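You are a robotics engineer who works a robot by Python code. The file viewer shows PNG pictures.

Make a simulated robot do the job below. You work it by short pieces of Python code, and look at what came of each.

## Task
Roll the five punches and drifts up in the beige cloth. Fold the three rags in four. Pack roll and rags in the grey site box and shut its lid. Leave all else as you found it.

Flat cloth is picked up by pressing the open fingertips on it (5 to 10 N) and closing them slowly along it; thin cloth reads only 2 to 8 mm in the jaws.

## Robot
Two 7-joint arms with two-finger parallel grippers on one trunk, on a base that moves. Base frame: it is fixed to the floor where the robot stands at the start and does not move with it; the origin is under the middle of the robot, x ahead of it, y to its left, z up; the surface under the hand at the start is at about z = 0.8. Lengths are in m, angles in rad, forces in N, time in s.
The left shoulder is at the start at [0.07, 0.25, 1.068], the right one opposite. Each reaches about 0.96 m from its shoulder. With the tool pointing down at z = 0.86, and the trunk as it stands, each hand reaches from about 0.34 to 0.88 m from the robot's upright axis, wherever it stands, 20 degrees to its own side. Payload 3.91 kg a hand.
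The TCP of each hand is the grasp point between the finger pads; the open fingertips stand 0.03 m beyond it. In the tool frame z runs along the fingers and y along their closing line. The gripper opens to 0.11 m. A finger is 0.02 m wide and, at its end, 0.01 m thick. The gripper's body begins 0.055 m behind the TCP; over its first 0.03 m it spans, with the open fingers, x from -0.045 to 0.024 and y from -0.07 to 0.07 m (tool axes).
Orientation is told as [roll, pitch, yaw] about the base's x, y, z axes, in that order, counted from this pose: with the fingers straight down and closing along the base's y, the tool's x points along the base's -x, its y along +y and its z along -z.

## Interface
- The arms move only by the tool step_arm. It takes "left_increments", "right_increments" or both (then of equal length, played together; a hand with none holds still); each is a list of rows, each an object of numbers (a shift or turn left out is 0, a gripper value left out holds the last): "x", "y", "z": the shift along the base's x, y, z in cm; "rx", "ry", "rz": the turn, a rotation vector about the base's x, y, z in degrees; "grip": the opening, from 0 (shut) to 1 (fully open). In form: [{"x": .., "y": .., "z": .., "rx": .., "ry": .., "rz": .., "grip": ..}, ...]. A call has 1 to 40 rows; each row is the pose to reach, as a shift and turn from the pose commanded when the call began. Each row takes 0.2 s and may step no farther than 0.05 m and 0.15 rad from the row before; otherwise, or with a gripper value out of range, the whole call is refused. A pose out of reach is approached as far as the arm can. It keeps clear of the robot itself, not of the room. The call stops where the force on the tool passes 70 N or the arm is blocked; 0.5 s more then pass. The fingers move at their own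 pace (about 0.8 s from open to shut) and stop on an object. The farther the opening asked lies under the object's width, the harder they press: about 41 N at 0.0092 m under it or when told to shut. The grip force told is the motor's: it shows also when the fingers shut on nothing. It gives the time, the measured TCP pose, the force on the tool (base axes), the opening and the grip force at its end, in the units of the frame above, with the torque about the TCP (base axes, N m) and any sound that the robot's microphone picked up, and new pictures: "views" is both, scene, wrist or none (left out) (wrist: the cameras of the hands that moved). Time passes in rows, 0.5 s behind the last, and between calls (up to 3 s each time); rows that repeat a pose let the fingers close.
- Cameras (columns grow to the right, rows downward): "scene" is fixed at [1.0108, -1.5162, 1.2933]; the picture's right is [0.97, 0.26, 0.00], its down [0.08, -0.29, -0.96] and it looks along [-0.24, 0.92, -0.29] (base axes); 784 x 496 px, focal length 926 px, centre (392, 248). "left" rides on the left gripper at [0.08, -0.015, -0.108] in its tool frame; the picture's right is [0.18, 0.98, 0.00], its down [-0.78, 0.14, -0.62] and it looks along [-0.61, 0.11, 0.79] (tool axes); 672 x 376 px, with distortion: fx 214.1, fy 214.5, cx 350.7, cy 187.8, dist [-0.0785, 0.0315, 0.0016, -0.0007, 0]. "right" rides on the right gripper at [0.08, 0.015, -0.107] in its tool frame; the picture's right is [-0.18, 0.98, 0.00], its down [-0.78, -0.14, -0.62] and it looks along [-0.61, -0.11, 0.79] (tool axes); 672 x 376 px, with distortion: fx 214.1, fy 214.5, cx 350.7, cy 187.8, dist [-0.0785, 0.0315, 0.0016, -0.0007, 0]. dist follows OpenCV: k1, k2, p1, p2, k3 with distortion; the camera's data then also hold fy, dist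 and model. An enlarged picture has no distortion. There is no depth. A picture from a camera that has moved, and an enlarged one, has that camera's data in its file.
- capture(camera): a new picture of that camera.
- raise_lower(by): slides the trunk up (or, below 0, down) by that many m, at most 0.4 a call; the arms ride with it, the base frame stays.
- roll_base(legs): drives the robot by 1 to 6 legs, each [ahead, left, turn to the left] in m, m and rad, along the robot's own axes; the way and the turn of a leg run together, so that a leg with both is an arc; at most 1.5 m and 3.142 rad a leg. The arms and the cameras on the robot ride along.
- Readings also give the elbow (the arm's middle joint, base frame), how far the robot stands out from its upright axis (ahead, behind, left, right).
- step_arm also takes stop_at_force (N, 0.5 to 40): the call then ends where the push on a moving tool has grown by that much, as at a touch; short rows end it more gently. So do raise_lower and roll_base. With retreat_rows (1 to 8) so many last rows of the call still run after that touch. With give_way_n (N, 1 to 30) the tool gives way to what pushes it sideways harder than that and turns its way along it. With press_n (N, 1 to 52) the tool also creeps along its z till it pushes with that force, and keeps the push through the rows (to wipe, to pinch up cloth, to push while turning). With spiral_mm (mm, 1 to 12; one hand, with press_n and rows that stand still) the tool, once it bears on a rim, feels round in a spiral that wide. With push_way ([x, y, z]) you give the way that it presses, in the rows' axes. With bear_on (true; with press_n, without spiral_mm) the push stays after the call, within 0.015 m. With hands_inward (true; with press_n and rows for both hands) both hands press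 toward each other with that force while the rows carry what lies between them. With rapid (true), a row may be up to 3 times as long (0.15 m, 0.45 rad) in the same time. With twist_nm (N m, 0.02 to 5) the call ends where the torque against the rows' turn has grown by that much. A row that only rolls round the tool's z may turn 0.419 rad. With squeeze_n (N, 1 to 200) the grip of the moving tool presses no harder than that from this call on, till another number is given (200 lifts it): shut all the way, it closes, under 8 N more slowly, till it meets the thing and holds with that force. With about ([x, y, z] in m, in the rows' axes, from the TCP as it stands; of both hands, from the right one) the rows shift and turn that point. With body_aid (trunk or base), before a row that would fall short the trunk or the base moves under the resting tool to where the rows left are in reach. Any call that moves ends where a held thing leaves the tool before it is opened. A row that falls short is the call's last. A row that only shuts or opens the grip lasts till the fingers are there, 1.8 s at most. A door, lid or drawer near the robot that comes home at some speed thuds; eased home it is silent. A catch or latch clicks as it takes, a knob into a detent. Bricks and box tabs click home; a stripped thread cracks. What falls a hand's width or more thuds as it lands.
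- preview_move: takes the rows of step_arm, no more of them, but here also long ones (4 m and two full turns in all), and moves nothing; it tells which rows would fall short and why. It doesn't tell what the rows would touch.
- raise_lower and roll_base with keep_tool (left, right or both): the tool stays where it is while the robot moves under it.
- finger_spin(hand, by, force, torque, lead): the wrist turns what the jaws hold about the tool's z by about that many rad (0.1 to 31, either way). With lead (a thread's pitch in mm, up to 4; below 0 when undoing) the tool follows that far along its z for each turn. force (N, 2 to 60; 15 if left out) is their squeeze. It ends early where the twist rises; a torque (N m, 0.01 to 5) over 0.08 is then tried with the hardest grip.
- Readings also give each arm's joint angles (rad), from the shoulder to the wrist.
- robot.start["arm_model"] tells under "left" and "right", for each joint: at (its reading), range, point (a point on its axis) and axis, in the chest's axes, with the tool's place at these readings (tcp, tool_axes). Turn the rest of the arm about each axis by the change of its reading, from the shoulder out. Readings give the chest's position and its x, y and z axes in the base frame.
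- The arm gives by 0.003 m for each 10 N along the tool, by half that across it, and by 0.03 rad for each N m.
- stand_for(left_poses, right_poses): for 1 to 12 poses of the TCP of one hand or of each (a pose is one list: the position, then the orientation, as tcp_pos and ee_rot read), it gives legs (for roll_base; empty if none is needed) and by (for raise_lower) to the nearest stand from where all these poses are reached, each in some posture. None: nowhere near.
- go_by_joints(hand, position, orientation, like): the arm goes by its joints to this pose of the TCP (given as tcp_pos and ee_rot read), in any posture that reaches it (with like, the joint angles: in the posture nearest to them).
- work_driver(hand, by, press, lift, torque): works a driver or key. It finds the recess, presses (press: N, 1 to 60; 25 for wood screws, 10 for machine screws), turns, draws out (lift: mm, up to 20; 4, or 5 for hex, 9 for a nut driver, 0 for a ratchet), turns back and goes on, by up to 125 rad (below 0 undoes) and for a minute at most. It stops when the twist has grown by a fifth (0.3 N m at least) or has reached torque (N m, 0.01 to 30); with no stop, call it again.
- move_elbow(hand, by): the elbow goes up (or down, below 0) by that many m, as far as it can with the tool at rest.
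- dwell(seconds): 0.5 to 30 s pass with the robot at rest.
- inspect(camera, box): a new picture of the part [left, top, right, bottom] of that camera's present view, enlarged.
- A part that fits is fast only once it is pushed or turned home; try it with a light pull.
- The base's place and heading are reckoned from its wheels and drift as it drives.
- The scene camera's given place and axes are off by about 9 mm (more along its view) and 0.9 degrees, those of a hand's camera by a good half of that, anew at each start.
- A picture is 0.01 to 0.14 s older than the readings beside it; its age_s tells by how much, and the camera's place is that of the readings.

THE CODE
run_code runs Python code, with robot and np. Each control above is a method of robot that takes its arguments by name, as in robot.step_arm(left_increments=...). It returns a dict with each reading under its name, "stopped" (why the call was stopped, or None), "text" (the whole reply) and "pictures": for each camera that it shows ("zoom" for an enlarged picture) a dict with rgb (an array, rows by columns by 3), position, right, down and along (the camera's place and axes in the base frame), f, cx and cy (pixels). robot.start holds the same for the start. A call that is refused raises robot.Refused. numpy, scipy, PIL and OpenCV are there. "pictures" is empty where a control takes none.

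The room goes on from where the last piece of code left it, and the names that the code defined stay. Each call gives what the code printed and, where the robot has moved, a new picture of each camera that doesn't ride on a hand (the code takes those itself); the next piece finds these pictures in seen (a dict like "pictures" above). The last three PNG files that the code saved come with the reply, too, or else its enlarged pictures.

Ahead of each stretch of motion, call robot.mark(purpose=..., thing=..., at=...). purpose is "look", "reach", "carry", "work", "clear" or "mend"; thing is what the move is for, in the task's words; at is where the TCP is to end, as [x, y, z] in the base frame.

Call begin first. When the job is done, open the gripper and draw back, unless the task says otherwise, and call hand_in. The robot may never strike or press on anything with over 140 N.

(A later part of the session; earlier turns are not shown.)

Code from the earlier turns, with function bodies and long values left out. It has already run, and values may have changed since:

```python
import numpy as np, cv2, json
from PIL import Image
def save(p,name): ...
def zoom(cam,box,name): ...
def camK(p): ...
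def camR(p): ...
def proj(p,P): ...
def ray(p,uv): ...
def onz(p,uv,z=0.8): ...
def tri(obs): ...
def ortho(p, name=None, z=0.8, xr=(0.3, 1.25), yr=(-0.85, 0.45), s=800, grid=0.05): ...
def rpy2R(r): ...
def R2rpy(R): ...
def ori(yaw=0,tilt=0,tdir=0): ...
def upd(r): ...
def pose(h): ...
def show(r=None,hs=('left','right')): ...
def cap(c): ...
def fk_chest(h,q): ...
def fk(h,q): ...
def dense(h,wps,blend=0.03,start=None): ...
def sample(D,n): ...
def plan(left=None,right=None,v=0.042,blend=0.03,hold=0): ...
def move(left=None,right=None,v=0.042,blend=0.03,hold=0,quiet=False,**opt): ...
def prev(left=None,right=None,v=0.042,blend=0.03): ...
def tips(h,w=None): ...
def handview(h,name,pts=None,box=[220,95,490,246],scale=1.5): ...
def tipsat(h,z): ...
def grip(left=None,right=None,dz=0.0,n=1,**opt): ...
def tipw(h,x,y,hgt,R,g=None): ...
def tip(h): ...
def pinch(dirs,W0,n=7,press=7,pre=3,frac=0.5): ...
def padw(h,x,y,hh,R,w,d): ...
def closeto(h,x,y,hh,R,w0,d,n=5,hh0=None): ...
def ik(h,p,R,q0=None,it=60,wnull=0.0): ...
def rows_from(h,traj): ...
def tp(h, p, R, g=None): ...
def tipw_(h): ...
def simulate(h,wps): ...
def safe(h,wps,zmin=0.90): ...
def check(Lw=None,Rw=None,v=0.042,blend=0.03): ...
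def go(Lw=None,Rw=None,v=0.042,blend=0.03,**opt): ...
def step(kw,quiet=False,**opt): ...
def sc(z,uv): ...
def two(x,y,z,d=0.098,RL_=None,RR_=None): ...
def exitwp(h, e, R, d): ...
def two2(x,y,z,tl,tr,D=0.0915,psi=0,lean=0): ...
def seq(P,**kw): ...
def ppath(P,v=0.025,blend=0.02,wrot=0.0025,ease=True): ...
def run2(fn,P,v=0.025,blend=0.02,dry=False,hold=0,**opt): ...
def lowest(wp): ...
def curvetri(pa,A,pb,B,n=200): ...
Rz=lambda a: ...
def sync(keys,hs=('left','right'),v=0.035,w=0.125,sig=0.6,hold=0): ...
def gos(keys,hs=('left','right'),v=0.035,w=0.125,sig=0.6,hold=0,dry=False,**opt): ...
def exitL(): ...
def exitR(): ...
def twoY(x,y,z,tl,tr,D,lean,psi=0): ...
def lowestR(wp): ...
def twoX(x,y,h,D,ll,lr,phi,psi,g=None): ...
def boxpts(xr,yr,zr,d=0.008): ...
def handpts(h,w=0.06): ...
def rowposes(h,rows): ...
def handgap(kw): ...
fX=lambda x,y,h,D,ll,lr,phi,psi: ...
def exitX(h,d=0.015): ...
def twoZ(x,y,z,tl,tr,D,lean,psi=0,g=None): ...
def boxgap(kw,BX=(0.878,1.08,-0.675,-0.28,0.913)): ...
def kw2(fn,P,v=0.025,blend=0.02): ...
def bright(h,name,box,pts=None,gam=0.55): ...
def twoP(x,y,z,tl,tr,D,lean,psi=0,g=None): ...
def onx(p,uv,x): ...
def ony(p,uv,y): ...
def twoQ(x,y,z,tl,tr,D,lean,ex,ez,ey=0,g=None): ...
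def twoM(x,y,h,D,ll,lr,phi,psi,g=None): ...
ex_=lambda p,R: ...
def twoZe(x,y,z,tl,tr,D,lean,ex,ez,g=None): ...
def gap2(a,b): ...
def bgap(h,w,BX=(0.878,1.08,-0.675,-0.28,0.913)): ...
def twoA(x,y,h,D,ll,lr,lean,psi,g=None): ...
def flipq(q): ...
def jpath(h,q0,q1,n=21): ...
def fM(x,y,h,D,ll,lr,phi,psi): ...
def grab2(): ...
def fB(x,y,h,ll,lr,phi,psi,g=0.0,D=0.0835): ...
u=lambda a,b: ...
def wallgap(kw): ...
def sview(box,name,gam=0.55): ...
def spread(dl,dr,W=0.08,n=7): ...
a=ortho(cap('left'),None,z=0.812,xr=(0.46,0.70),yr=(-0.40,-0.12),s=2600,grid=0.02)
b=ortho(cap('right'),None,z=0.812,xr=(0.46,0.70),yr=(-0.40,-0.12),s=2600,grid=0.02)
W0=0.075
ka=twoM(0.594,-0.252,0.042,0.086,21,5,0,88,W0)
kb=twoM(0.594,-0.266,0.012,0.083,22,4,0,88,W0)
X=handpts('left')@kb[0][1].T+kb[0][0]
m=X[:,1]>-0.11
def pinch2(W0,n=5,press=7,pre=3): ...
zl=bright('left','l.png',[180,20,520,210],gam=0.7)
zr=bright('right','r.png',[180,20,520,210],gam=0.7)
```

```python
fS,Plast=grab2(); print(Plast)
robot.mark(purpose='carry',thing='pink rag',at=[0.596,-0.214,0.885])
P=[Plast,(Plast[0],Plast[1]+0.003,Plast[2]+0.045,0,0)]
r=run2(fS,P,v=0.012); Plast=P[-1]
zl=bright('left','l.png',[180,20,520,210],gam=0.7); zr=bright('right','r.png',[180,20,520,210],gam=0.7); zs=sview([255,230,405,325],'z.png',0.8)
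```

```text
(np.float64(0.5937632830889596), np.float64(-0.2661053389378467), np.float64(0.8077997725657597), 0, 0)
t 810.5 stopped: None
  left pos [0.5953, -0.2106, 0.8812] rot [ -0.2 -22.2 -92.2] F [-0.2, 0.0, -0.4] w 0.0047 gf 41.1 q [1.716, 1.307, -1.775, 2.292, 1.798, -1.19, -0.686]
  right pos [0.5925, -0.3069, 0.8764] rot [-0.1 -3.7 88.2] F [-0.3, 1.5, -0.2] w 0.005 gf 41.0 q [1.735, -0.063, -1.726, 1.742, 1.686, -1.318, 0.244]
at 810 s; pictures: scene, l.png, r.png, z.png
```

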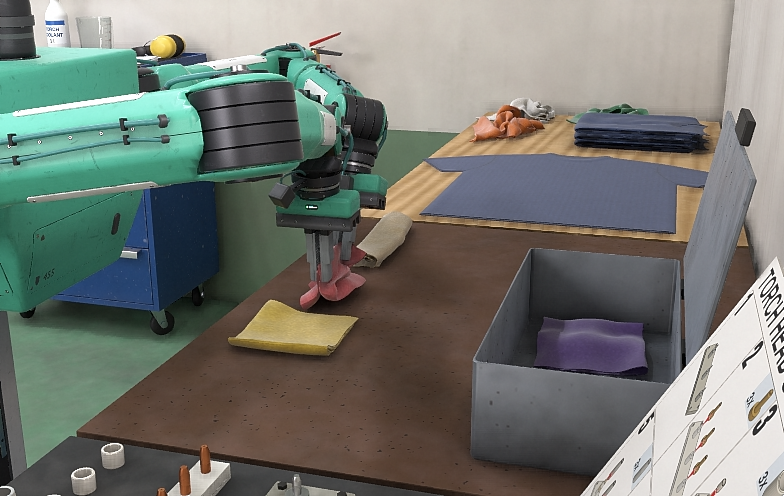

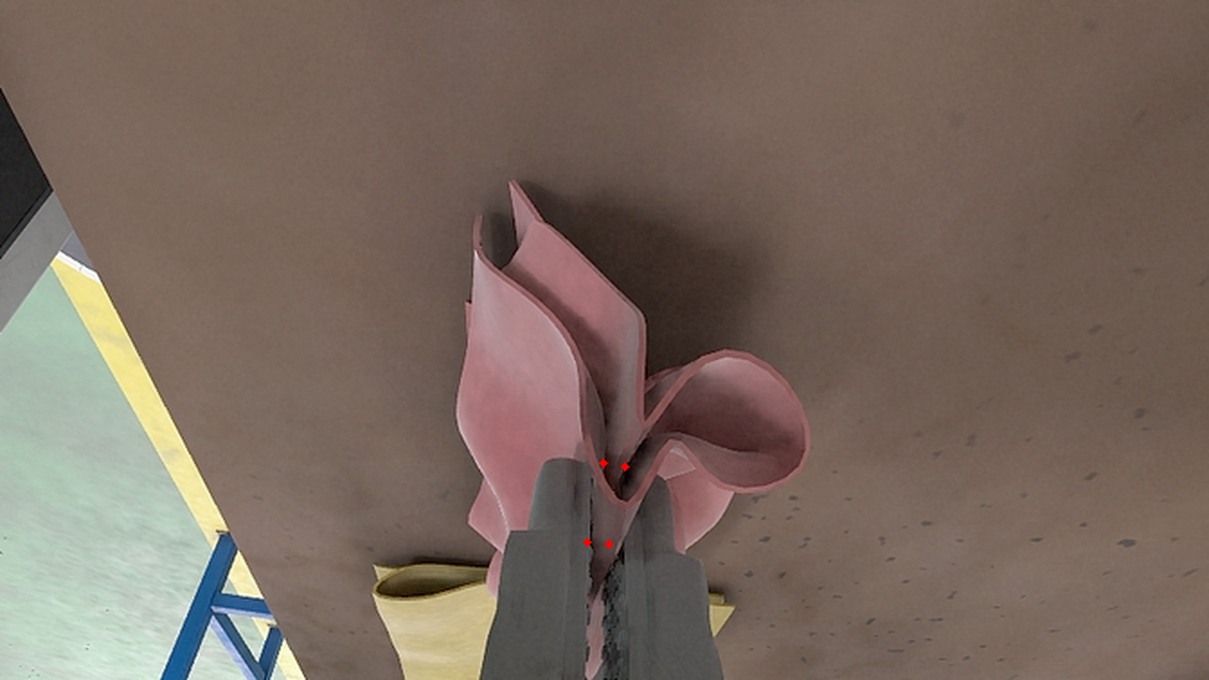

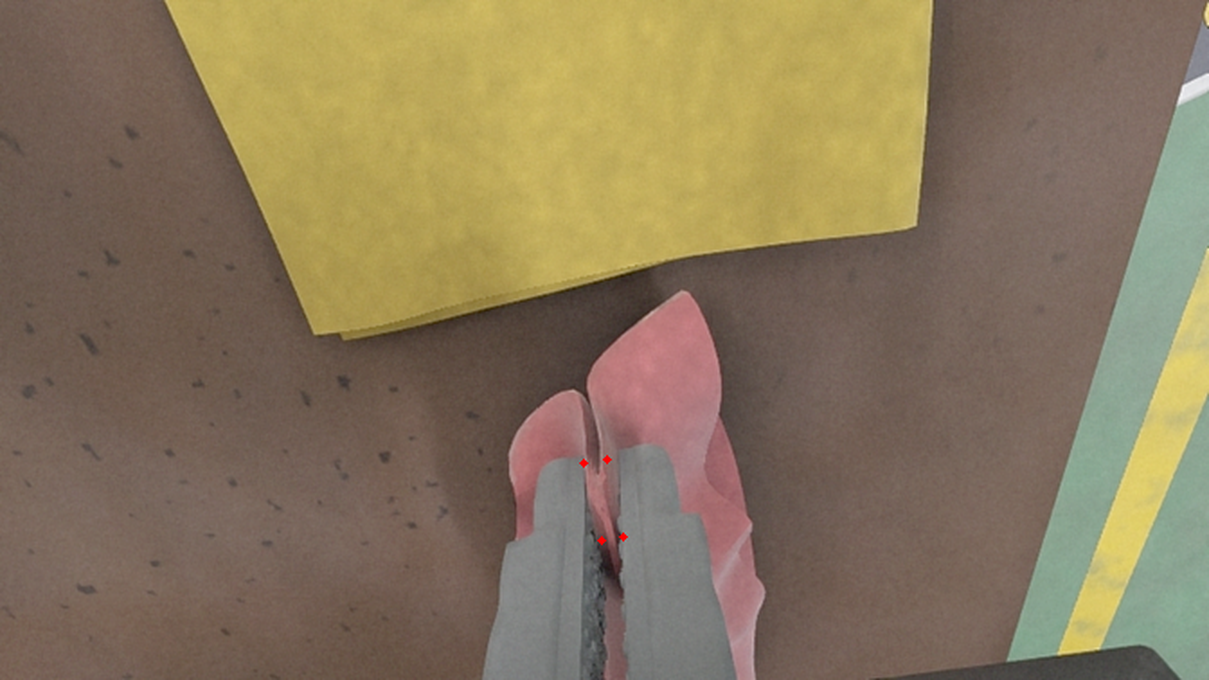

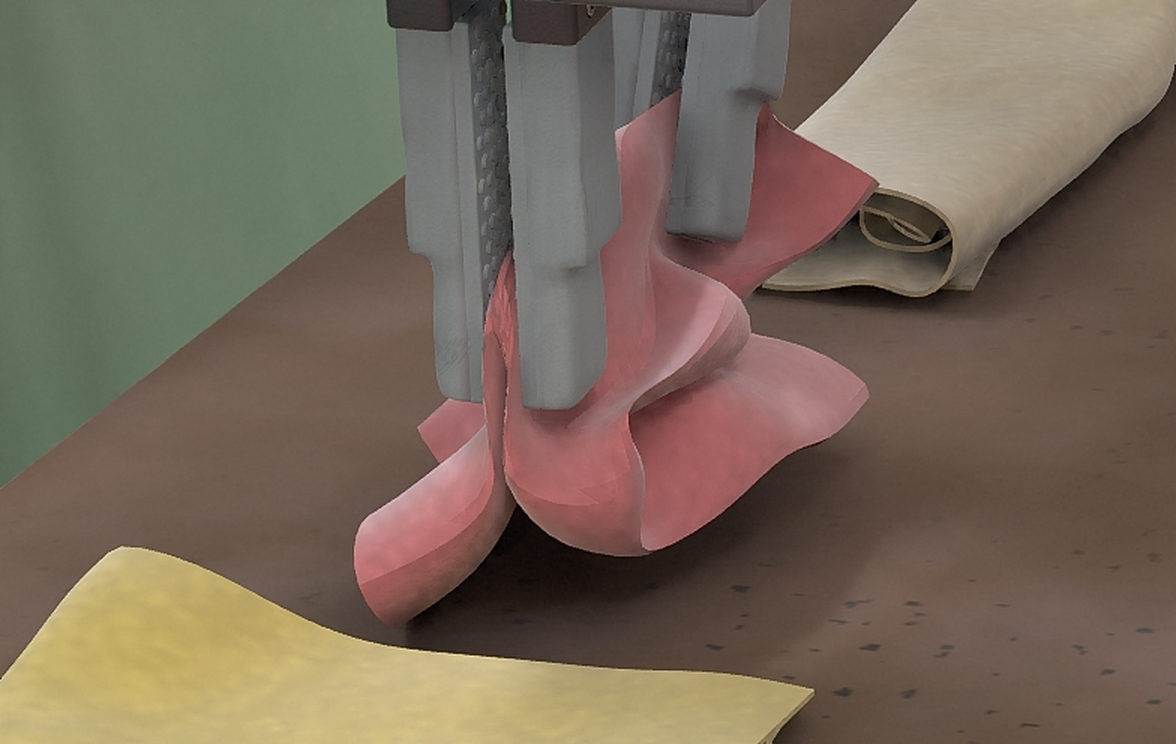

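```python
c=(tipw_('left')+tipw_('right'))/2; print(tipw_('left'),tipw_('right'))
P0=(c[0],c[1],0.05,22,4,0,88)
P=[P0,(0.61,-0.28,0.12,22,4,0,88),(0.76,-0.42,0.19,22,4,0,88),(0.965,-0.572,0.19,22,3,1,88)]
kw=kw2(fB,P,v=0.03,blend=0.04); print(handgap(kw),wallgap(kw))
robot.mark(purpose='carry',thing='pink rag',at=[0.975,-0.578,0.84])
r=run2(fB,P,v=0.03,blend=0.04)
pl=cap('left'); pr=cap('right')
Image.fromarray((255*(np.vstack([pl['rgb'],pr['rgb']])/255.)**0.7).astype(np.uint8)).resize((1210,1354),Image.LANCZOS).save('h.png')
zs=sview([500,200,660,301],'z.png',0.8)
```

```text
[ 0.5947 -0.2219  0.8534] [ 0.5926 -0.305   0.8465]
[0.019 0.019 0.019 0.019 0.019 0.019 0.019 0.019 0.019 0.019 0.019 0.018 0.018 0.018 0.018 0.017 0.017 0.017 0.017 0.017] [0.077, 0.076]
t 815.6 stopped: None
  left pos [0.9666, -0.5195, 1.0201] rot [  1.2 -21.6 -92.2] F [-0.2, 1.6, 0.6] w 0.0047 gf 40.9 q [1.758, -0.038, -1.604, 0.543, 2.009, -1.487, -1.009]
  right pos [0.9633, -0.616, 1.0172] rot [-1.  -3.1 87.9] F [-0.4, 0.2, -0.7] w 0.005 gf 40.9 q [1.791, 0.251, -1.639, 0.819, 1.768, -1.656, -0.96]
at 816 s; pictures: scene, h.png, z.png
```

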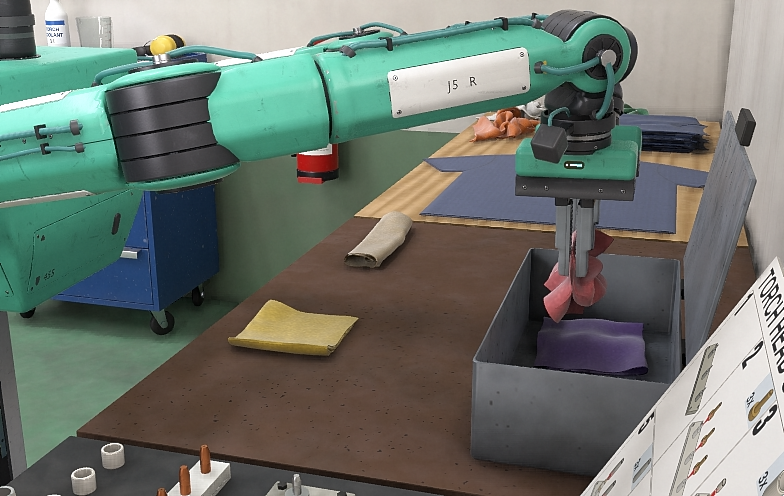

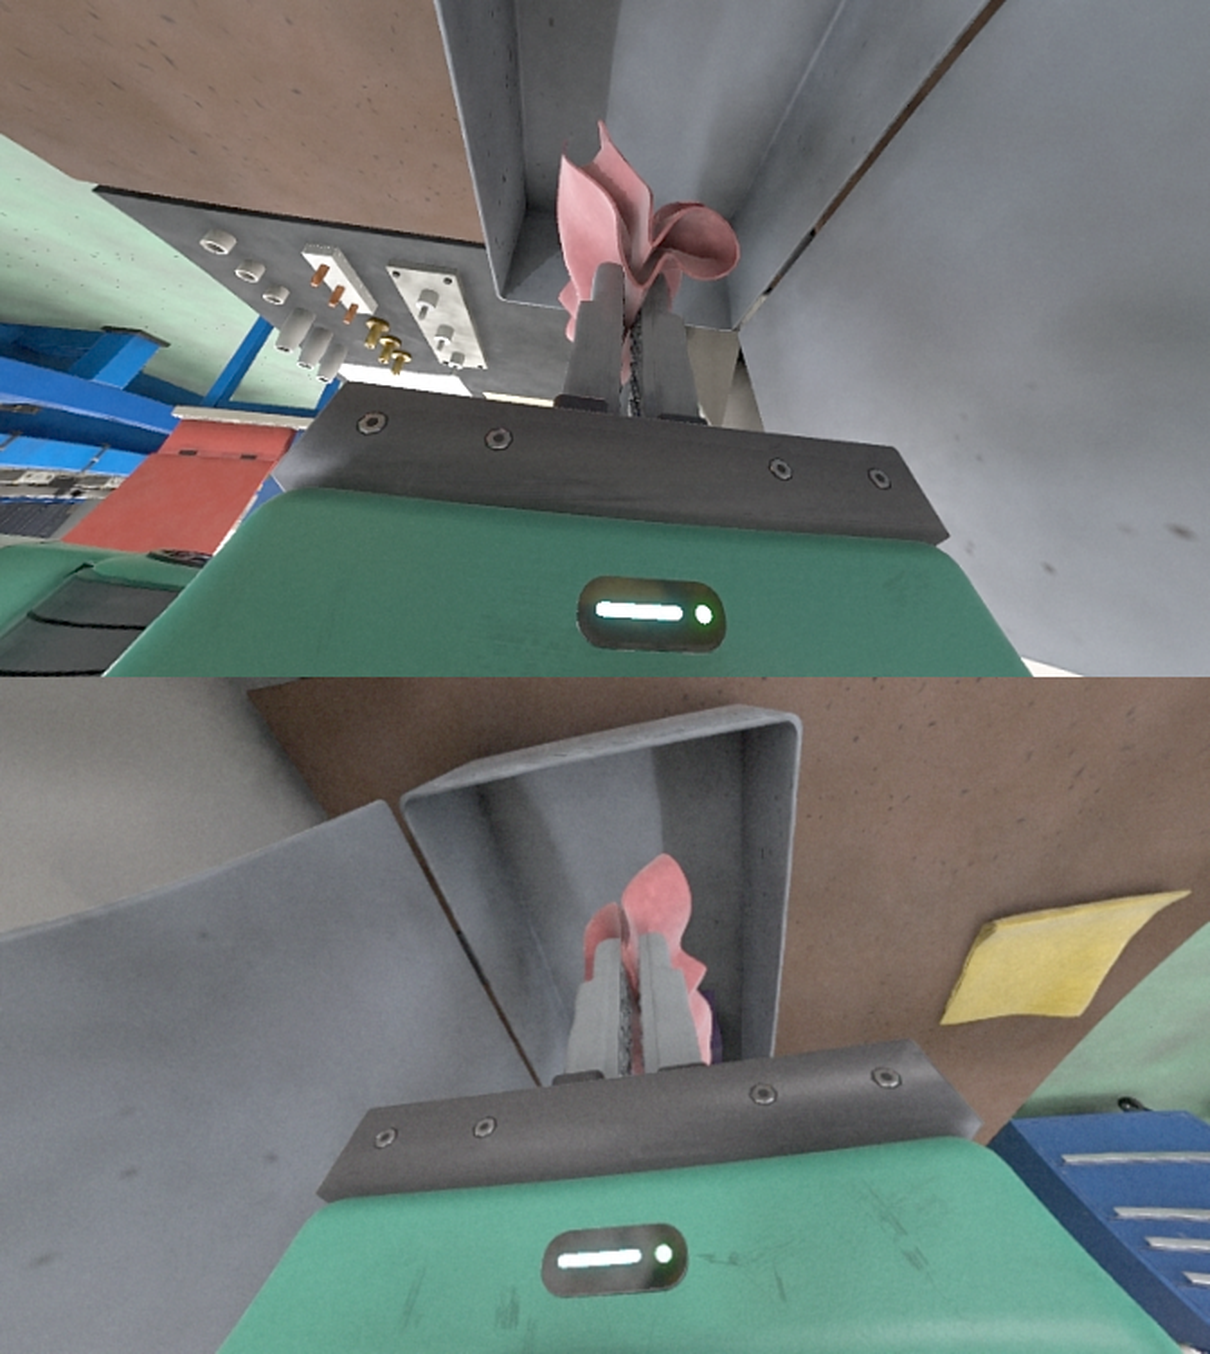

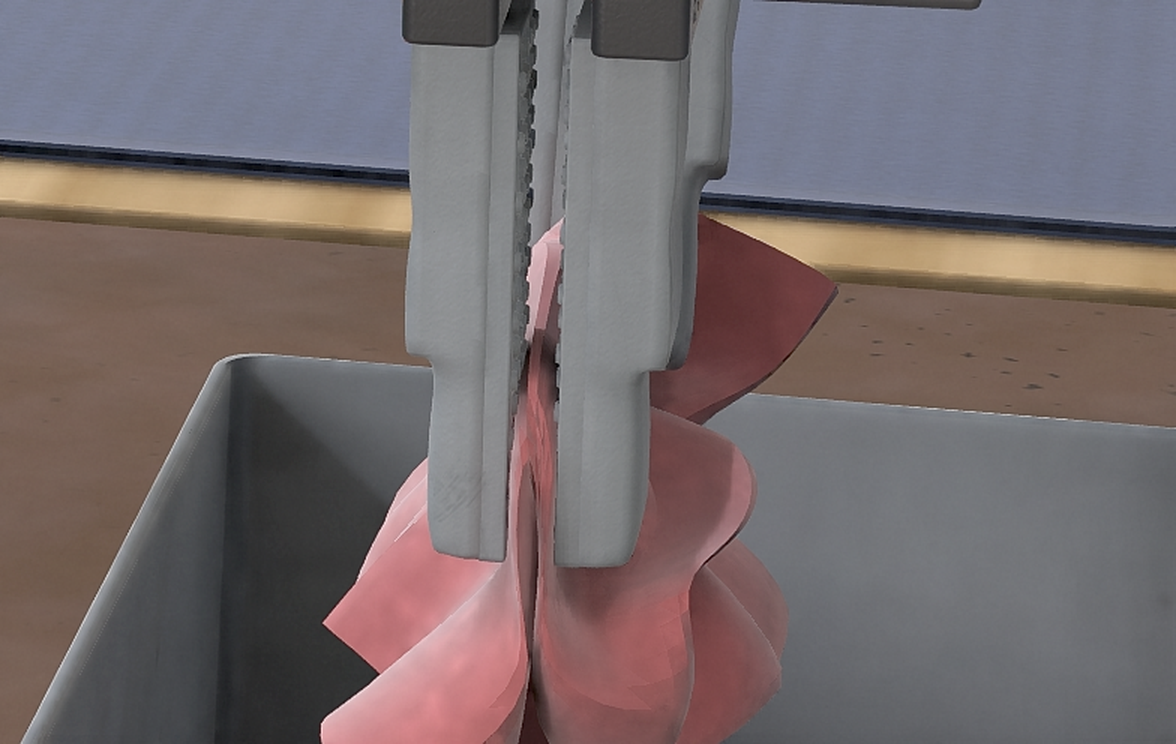

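```python
print('near-right rim',tri([(pl,u(499,299)),(pr,u(801,38))]))
print('far-right rim',tri([(pl,u(734,330)),(pr,u(401,120))]))
for zz in(0.905,0.913):
    print(zz,'L',onz(pl,[u(499,299),u(734,330),u(436,5),u(985,5)],zz).round(3).tolist())
    print(zz,'R',onz(pr,[u(801,38),u(401,120),u(773,370),u(545,400)],zz).round(3).tolist())
zs=sview([515,240,665,335],'z.png',0.7)
zl=bright('left','l.png',[230,40,490,186],gam=0.7)
```

```text
near-right rim (array([ 0.8713, -0.6767,  0.9059]), [0.0003110800735625329, 0.00031108007356252346])
far-right rim (array([ 1.0746, -0.6858,  0.9028]), [0.0033891621663278203, 0.003389162166327914])
0.905 L [[0.871, -0.678, 0.905], [1.077, -0.685, 0.905], [0.876, -0.475, 0.905], [1.087, -0.444, 0.905]]
0.905 R [[0.871, -0.677, 0.905], [1.069, -0.686, 0.905], [0.881, -0.458, 0.905], [1.075, -0.461, 0.905]]
0.913 L [[0.874, -0.666, 0.913], [1.072, -0.673, 0.913], [0.88, -0.472, 0.913], [1.081, -0.442, 0.913]]
0.913 R [[0.874, -0.677, 0.913], [1.065, -0.687, 0.913], [0.884, -0.467, 0.913], [1.07, -0.47, 0.913]]
at 816 s; pictures: z.png, l.png
```

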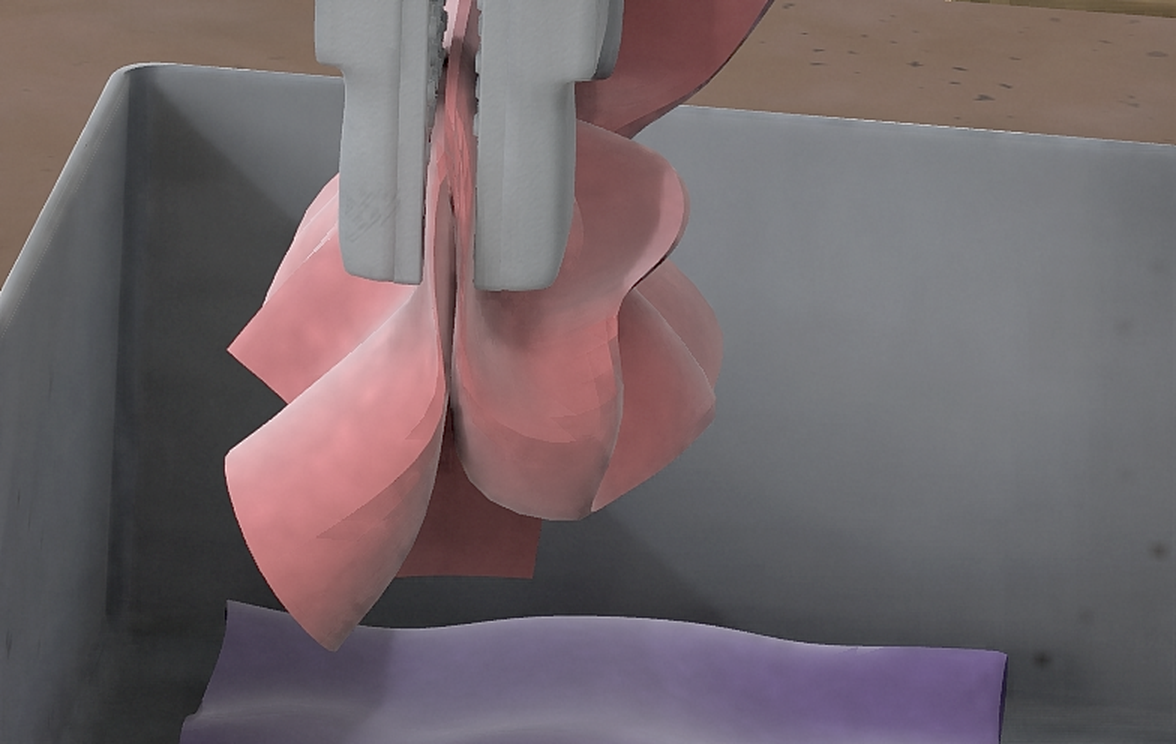

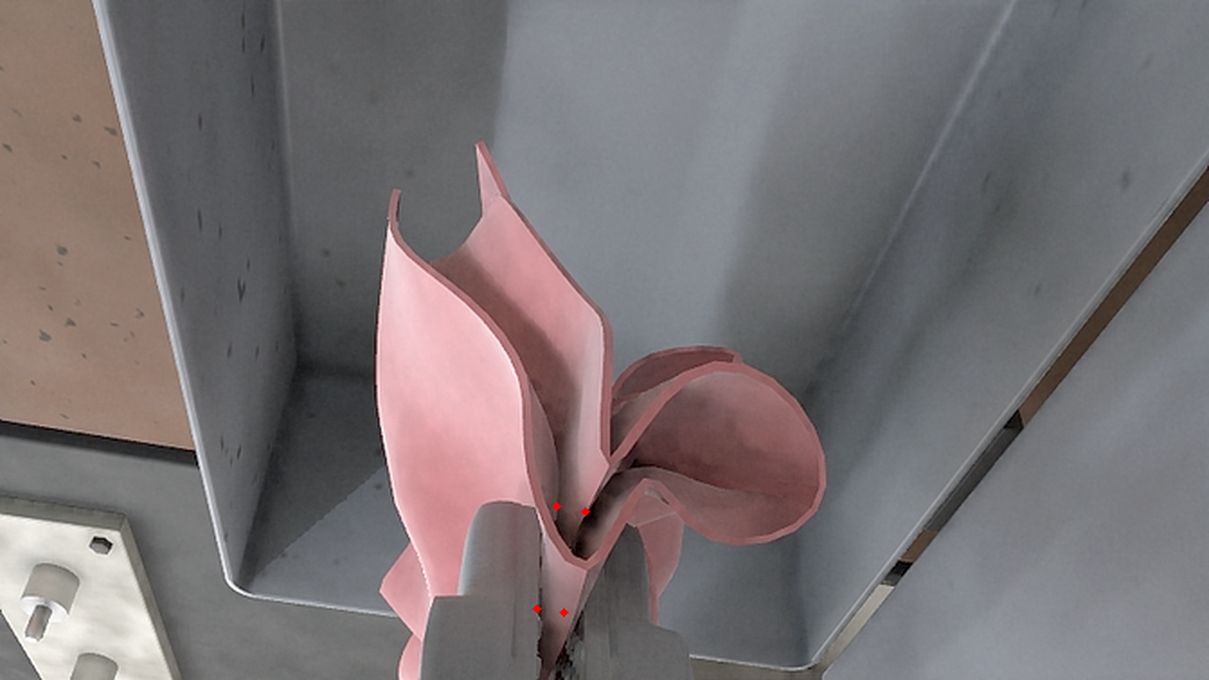

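```python
s_=lambda a,b:sc(zs,(a/1.5,b/1.5))
print('right tips in scene',proj(zs,tips('right').mean(0))*1.5,'left',proj(zs,tips('left').mean(0))*1.5)
for n,a,b in(('third',(480,145),(535,575)),('top',(395,190),(535,575)),('third b',(480,145),(228,350)),('top b',(395,190),(228,350))):
    print(n,tri([(zl,u(*a)),(zs,s_(*b))]))
v=ray(zs,s_(535,575))[0]; o=np.array(zs['position']); pts=np.array([o+v*(y-o[1])/v[1] for y in np.arange(-0.60,-0.47,0.02)]); print(pts.round(3))
zl=bright('left','l.png',[230,40,490,186],pts,gam=0.7); zr=bright('right','r.png',[230,60,490,206],pts,gam=0.6)
```

```text
right tips in scene [[469.8394 309.227 ]] left [[537.0017  86.8775]]
third (array([ 0.9598, -0.5094,  0.9111]), [0.01485309991721659, 0.014853099917216712])
top (array([ 0.9524, -0.5169,  0.9163]), [0.022749409928462812, 0.022749409928462753])
third b (array([ 0.9371, -0.4967,  0.9357]), [0.009177129151473949, 0.009177129151473873])
top b (array([ 0.9305, -0.5043,  0.9387]), [0.0020507937315425435, 0.002050793731542698])
[[ 0.978 -0.6    0.945]
 [ 0.977 -0.58   0.937]
 [ 0.976 -0.56   0.93 ]
 [ 0.976 -0.54   0.922]
 [ 0.975 -0.52   0.914]
 [ 0.974 -0.5    0.907]
 [ 0.974 -0.48   0.899]]
at 816 s; pictures: l.png, r.png
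```

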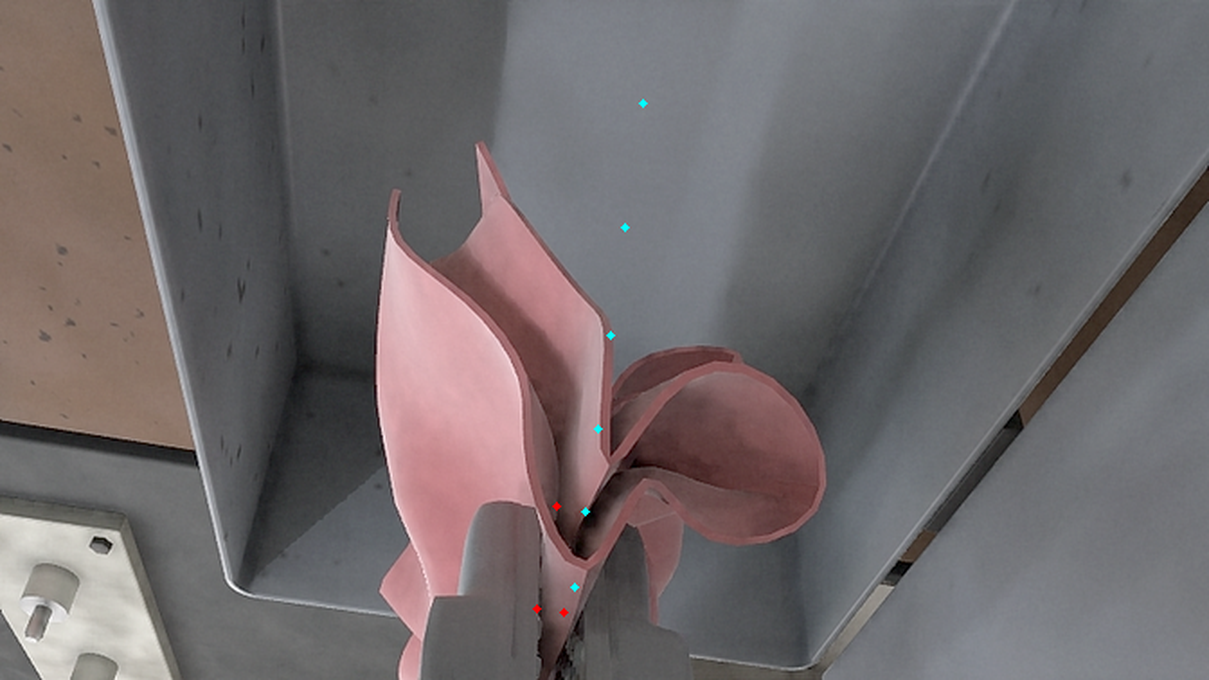

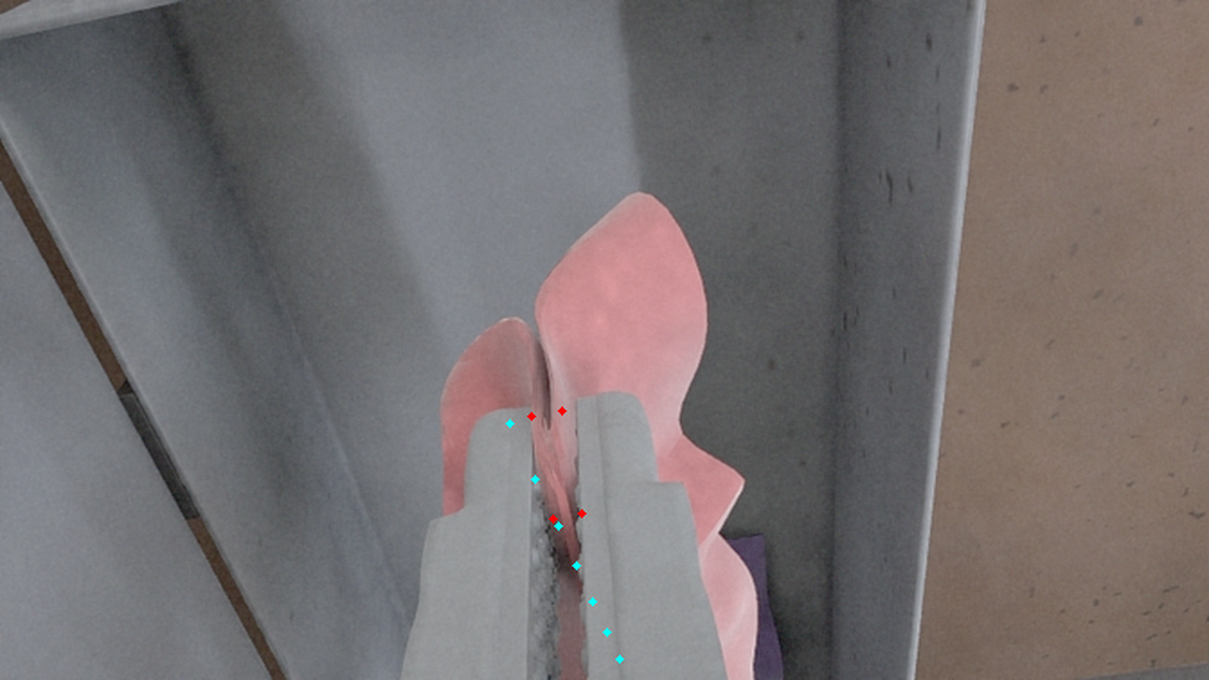

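```python
c=(tipw_('left')+tipw_('right'))/2
P0=(c[0],c[1],0.19,22,3,1,88)
P=[P0,(0.936,-0.58,0.125,22,3,1,88),(0.932,-0.582,0.082,22,3,1,88),(0.958,-0.583,0.060,22,3,1,88),(0.98,-0.584,0.040,22,3,1,88)]
kw=kw2(fB,P+[(0.982,-0.584,0.008,22,3,1,88)],v=0.015,blend=0.008); print(handgap(kw).min(),wallgap(kw))
r=run2(fB,P,v=0.015,blend=0.008)
zl=bright('left','l.png',[200,30,520,210],gam=0.6); zr=bright('right','r.png',[200,30,520,210],gam=0.6)
```

```text
0.017 [0.022, 0.018]
t 819.1 stopped: None
  left pos [0.9815, -0.5309, 0.8689] rot [  1.  -22.  -92.3] F [-0.6, 1.8, 0.6] w 0.0047 gf 40.8 q [1.553, -0.108, -1.651, 0.422, 1.972, -1.328, -1.129]
  right pos [0.9771, -0.6264, 0.8679] rot [-1.  -3.1 88. ] F [-0.1, -0.2, -1.2] w 0.005 gf 41.1 q [1.593, 0.265, -1.676, 0.82, 1.686, -1.466, -0.986]
at 819 s; pictures: scene, l.png, r.png
```

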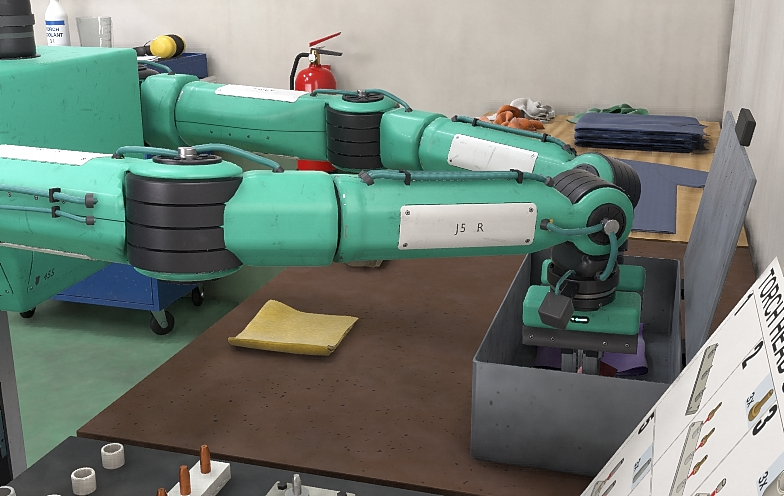

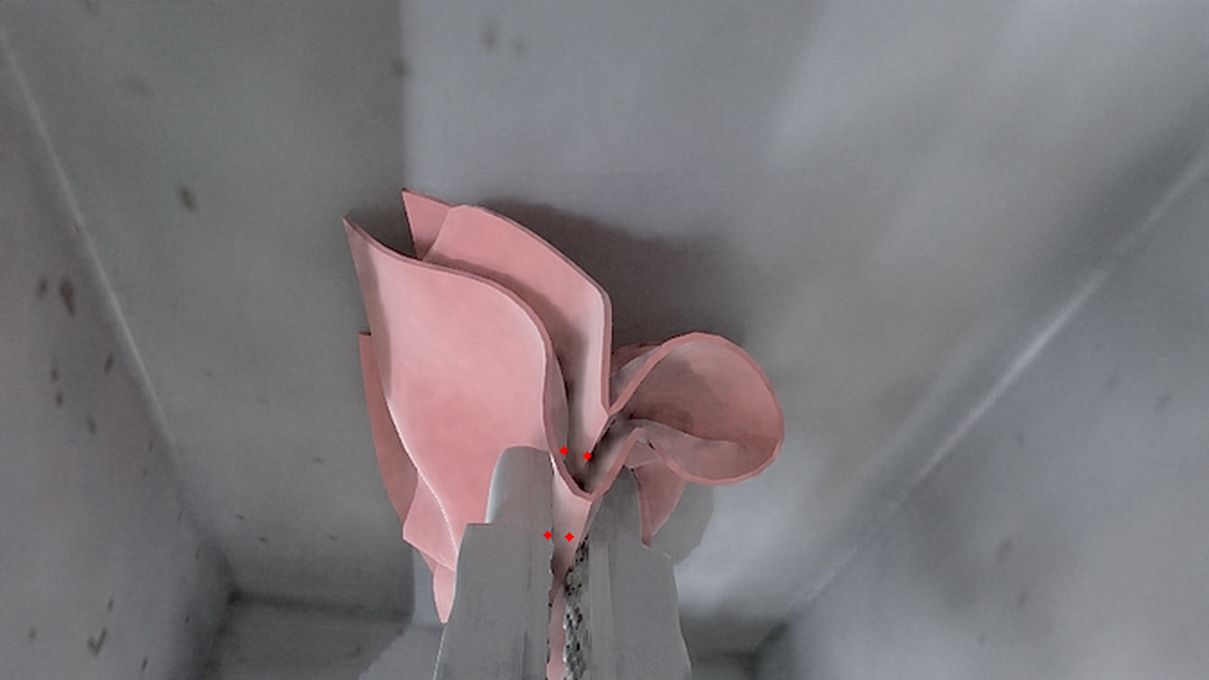

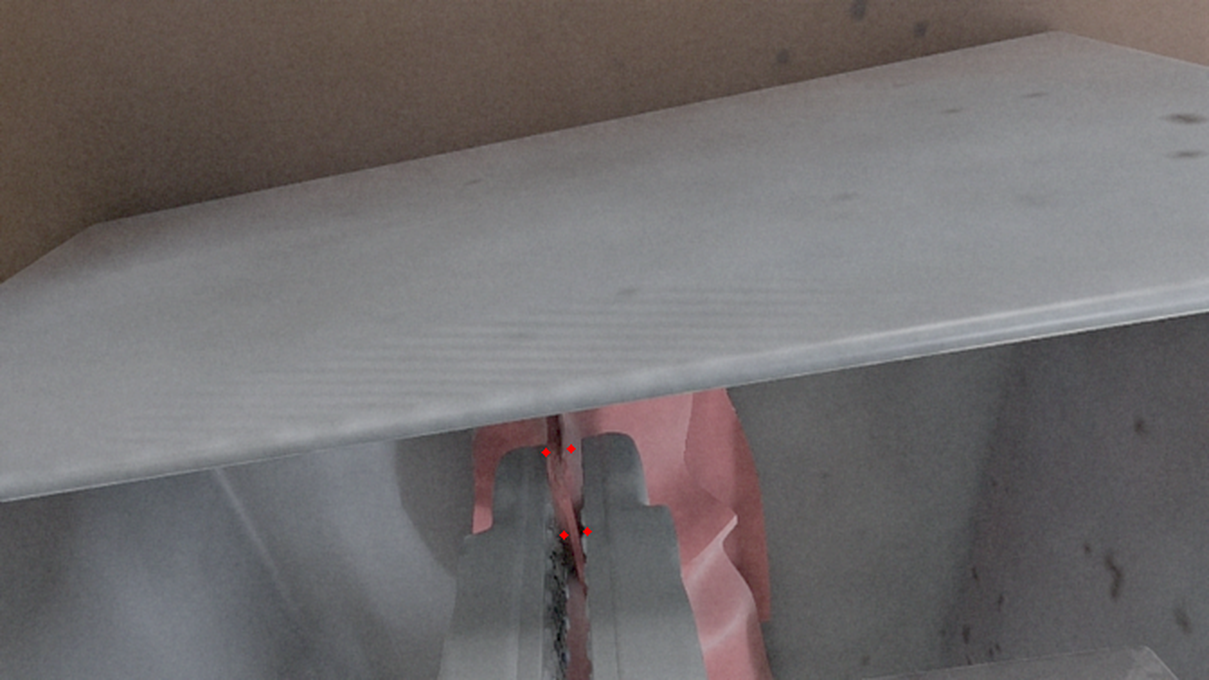

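```python
P=[(0.98,-0.584,0.040,22,3,1,88),(0.981,-0.584,0.006,22,3,1,88)]
r=run2(fB,P,v=0.006,stop_at_force=4)
print(tipw_('left'),tipw_('right'))
zl=bright('left','l.png',[200,30,520,210],gam=0.6)
```

```text
t 820.9 stopped: stopped in row 7 (right hand): the force on the tool changed by as much as was asked; the commanded pose now lies on the row's line, as far along as the tool got
  left pos [0.9822, -0.5307, 0.8493] rot [  0.9 -22.1 -92.3] F [-0.6, 2.0, 1.6] w 0.0047 gf 40.8 q [1.536, -0.12, -1.681, 0.394, 1.997, -1.311, -1.152]
  right pos [0.979, -0.6275, 0.8489] rot [-1.  -3.2 88. ] F [-0.1, -0.1, 1.2] w 0.005 gf 41.2 q [1.585, 0.258, -1.712, 0.803, 1.71, -1.431, -1.0]
[ 0.9822 -0.542   0.8215] [ 0.9796 -0.6258  0.819 ]
at 821 s; pictures: scene, l.png
```

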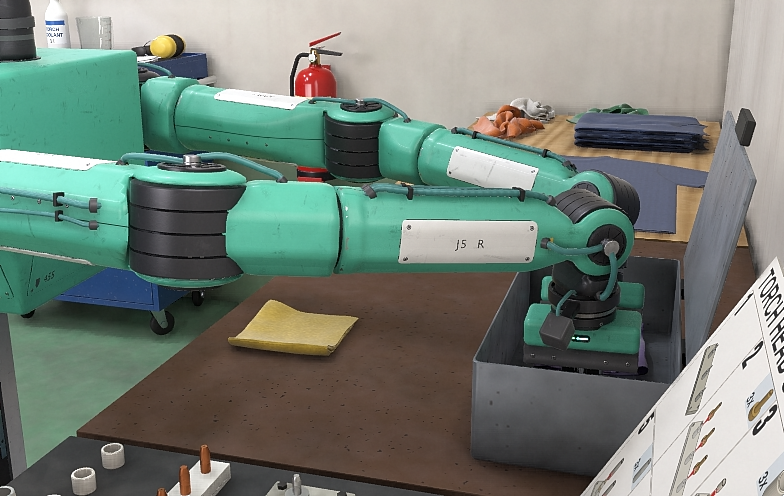

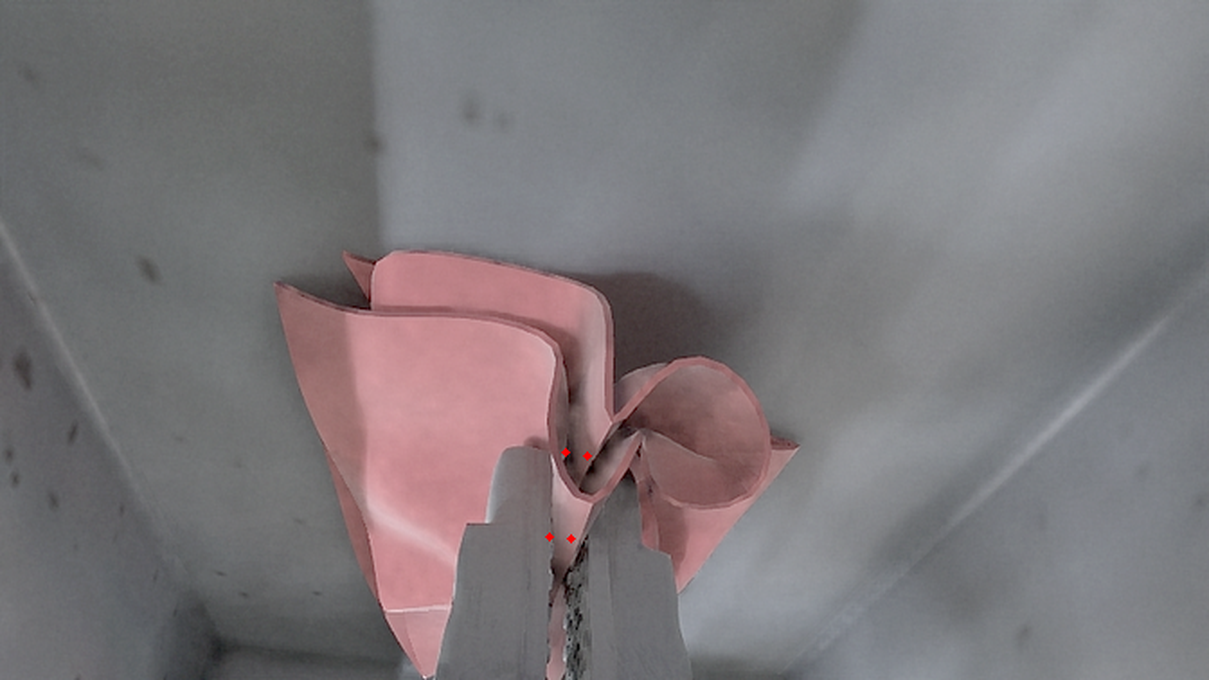

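```python
def spread(dl,dr,W=0.08,n=7,pre=2):
    ws=np.linspace(0.008,W,n+1)[1:]
    kw={h+'_increments':[dict(z=-d*100*(k+1)/(pre+1),grip=0.0) for k in range(pre)]+[dict(z=-d*100,grip=float(w/0.11)) for w in ws] for h,d in(('left',dl),('right',dr)) if d is not None}
    return step(kw)
robot.mark(purpose='work',thing='pink rag',at=[0.981,-0.584,0.842])
r=spread(0.006,0.0085,0.075)
zl=bright('left','l.png',[180,30,520,220],gam=0.6); zr=bright('right','r.png',[180,60,520,250],gam=0.6)
```

```text
t 822.9 stopped: None
  left pos [0.9819, -0.5309, 0.8431] rot [  1.4 -22.  -92.6] F [-0.4, 1.2, 1.1] w 0.0753 gf 0.0 q [1.527, -0.112, -1.679, 0.417, 1.986, -1.293, -1.145]
  right pos [0.9795, -0.6274, 0.8398] rot [-0.9 -3.1 88.3] F [-0.4, 0.5, -0.2] w 0.075 gf 0.1 q [1.571, 0.253, -1.71, 0.791, 1.703, -1.426, -1.011]
at 823 s; pictures: scene, l.png, r.png
```

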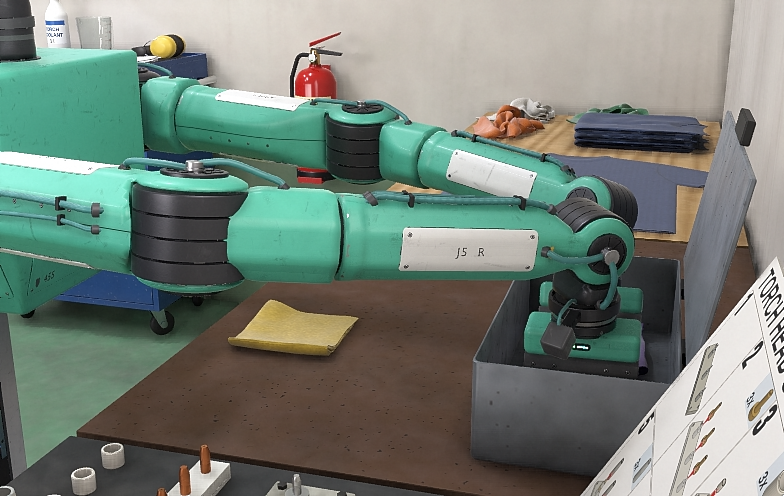

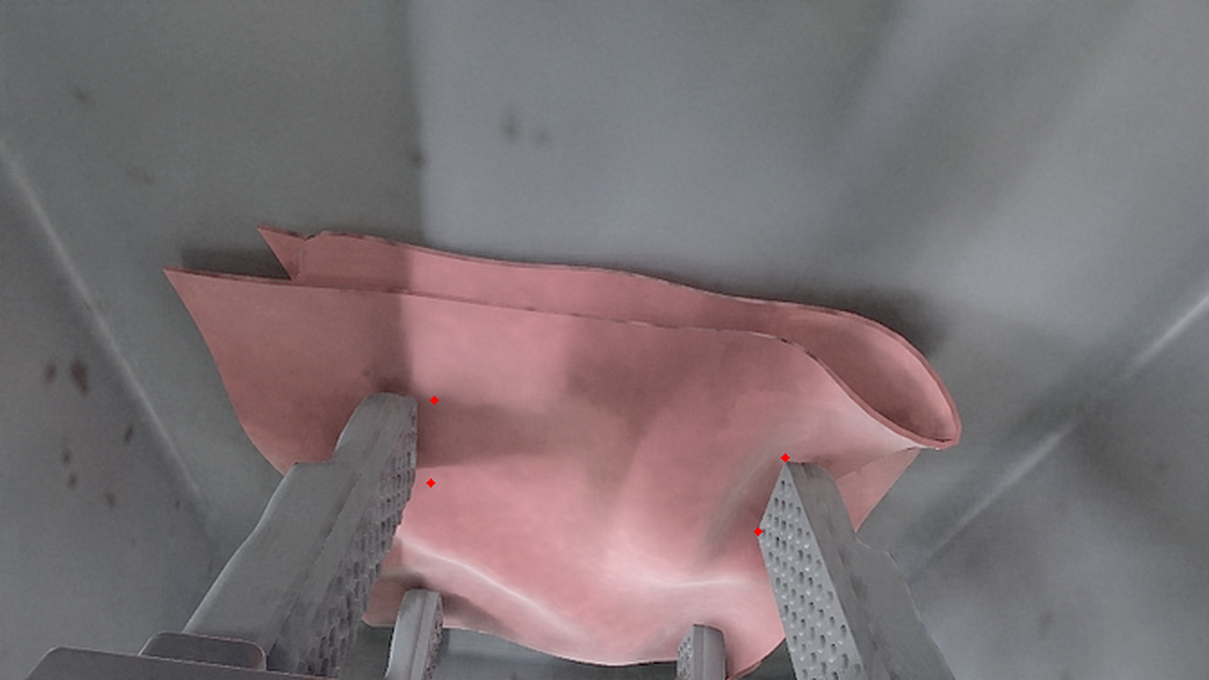

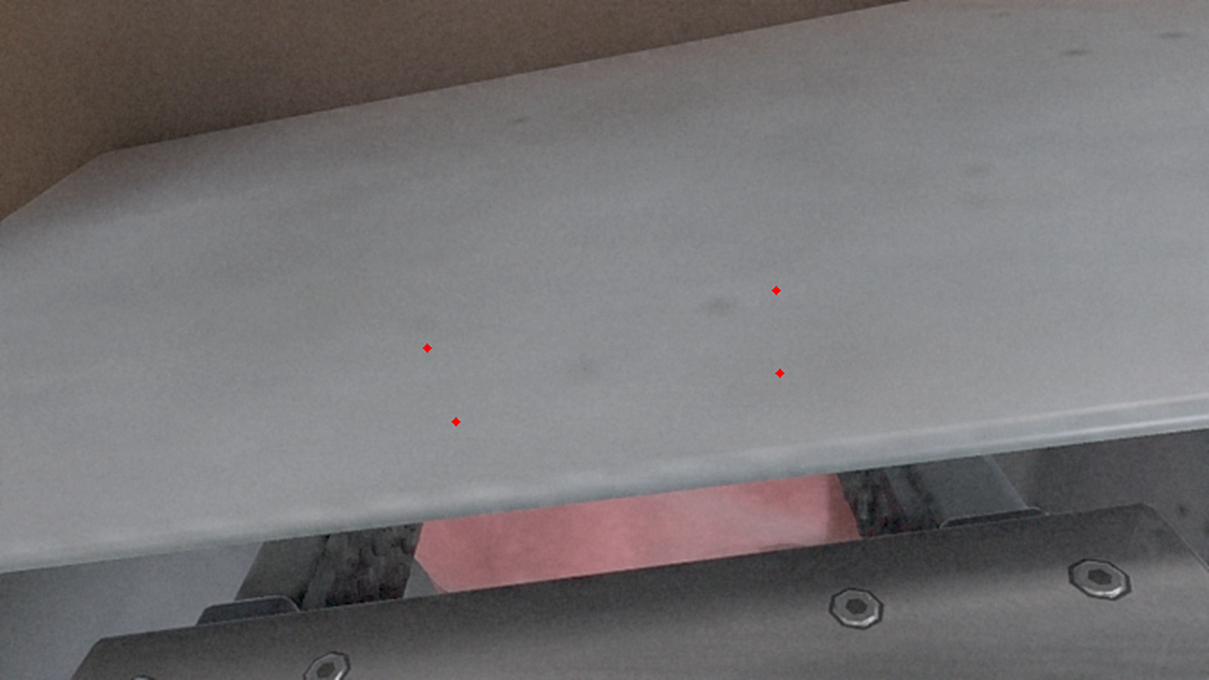

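```python
pL,RL=pose('left'); pR,RR=pose('right')
a1=(pL+[0,0,0.04],RL,0.075); b1=(pR+[0,0,0.04],RR,0.075)
a2,b2=twoM(0.965,-0.575,0.145,0.09,19,7,1,88,0.075)
robot.mark(purpose='clear',thing='pink rag',at=[float(v) for v in a2[0]])
kw=sync([(a1,b1),(a2,b2)]); print(handgap(kw),wallgap(kw))
r=gos([(a1,b1),(a2,b2)],v=0.03)
sview([515,300,665,395],'z.png'); zl=bright('left','l.png',[190,10,510,190]); zr=bright('right','r.png',[170,30,510,221])
```

```text
[0.017 0.018 0.02  0.022 0.024 0.025] [0.025, 0.018]
t 824.8 stopped: None
  left pos [0.9658, -0.5193, 0.9761] rot [  1.1 -19.3 -92.3] F [-0.1, 1.1, 0.1] w 0.0756 gf 0.0 q [1.719, -0.031, -1.653, 0.585, 1.995, -1.442, -0.998]
  right pos [0.9624, -0.6237, 0.9731] rot [-1.4 -6.9 88.3] F [0.1, 0.5, -0.4] w 0.075 gf 0.0 q [1.733, 0.318, -1.634, 0.902, 1.78, -1.562, -0.953]
at 825 s; pictures: scene, z.png, l.png, r.png
```

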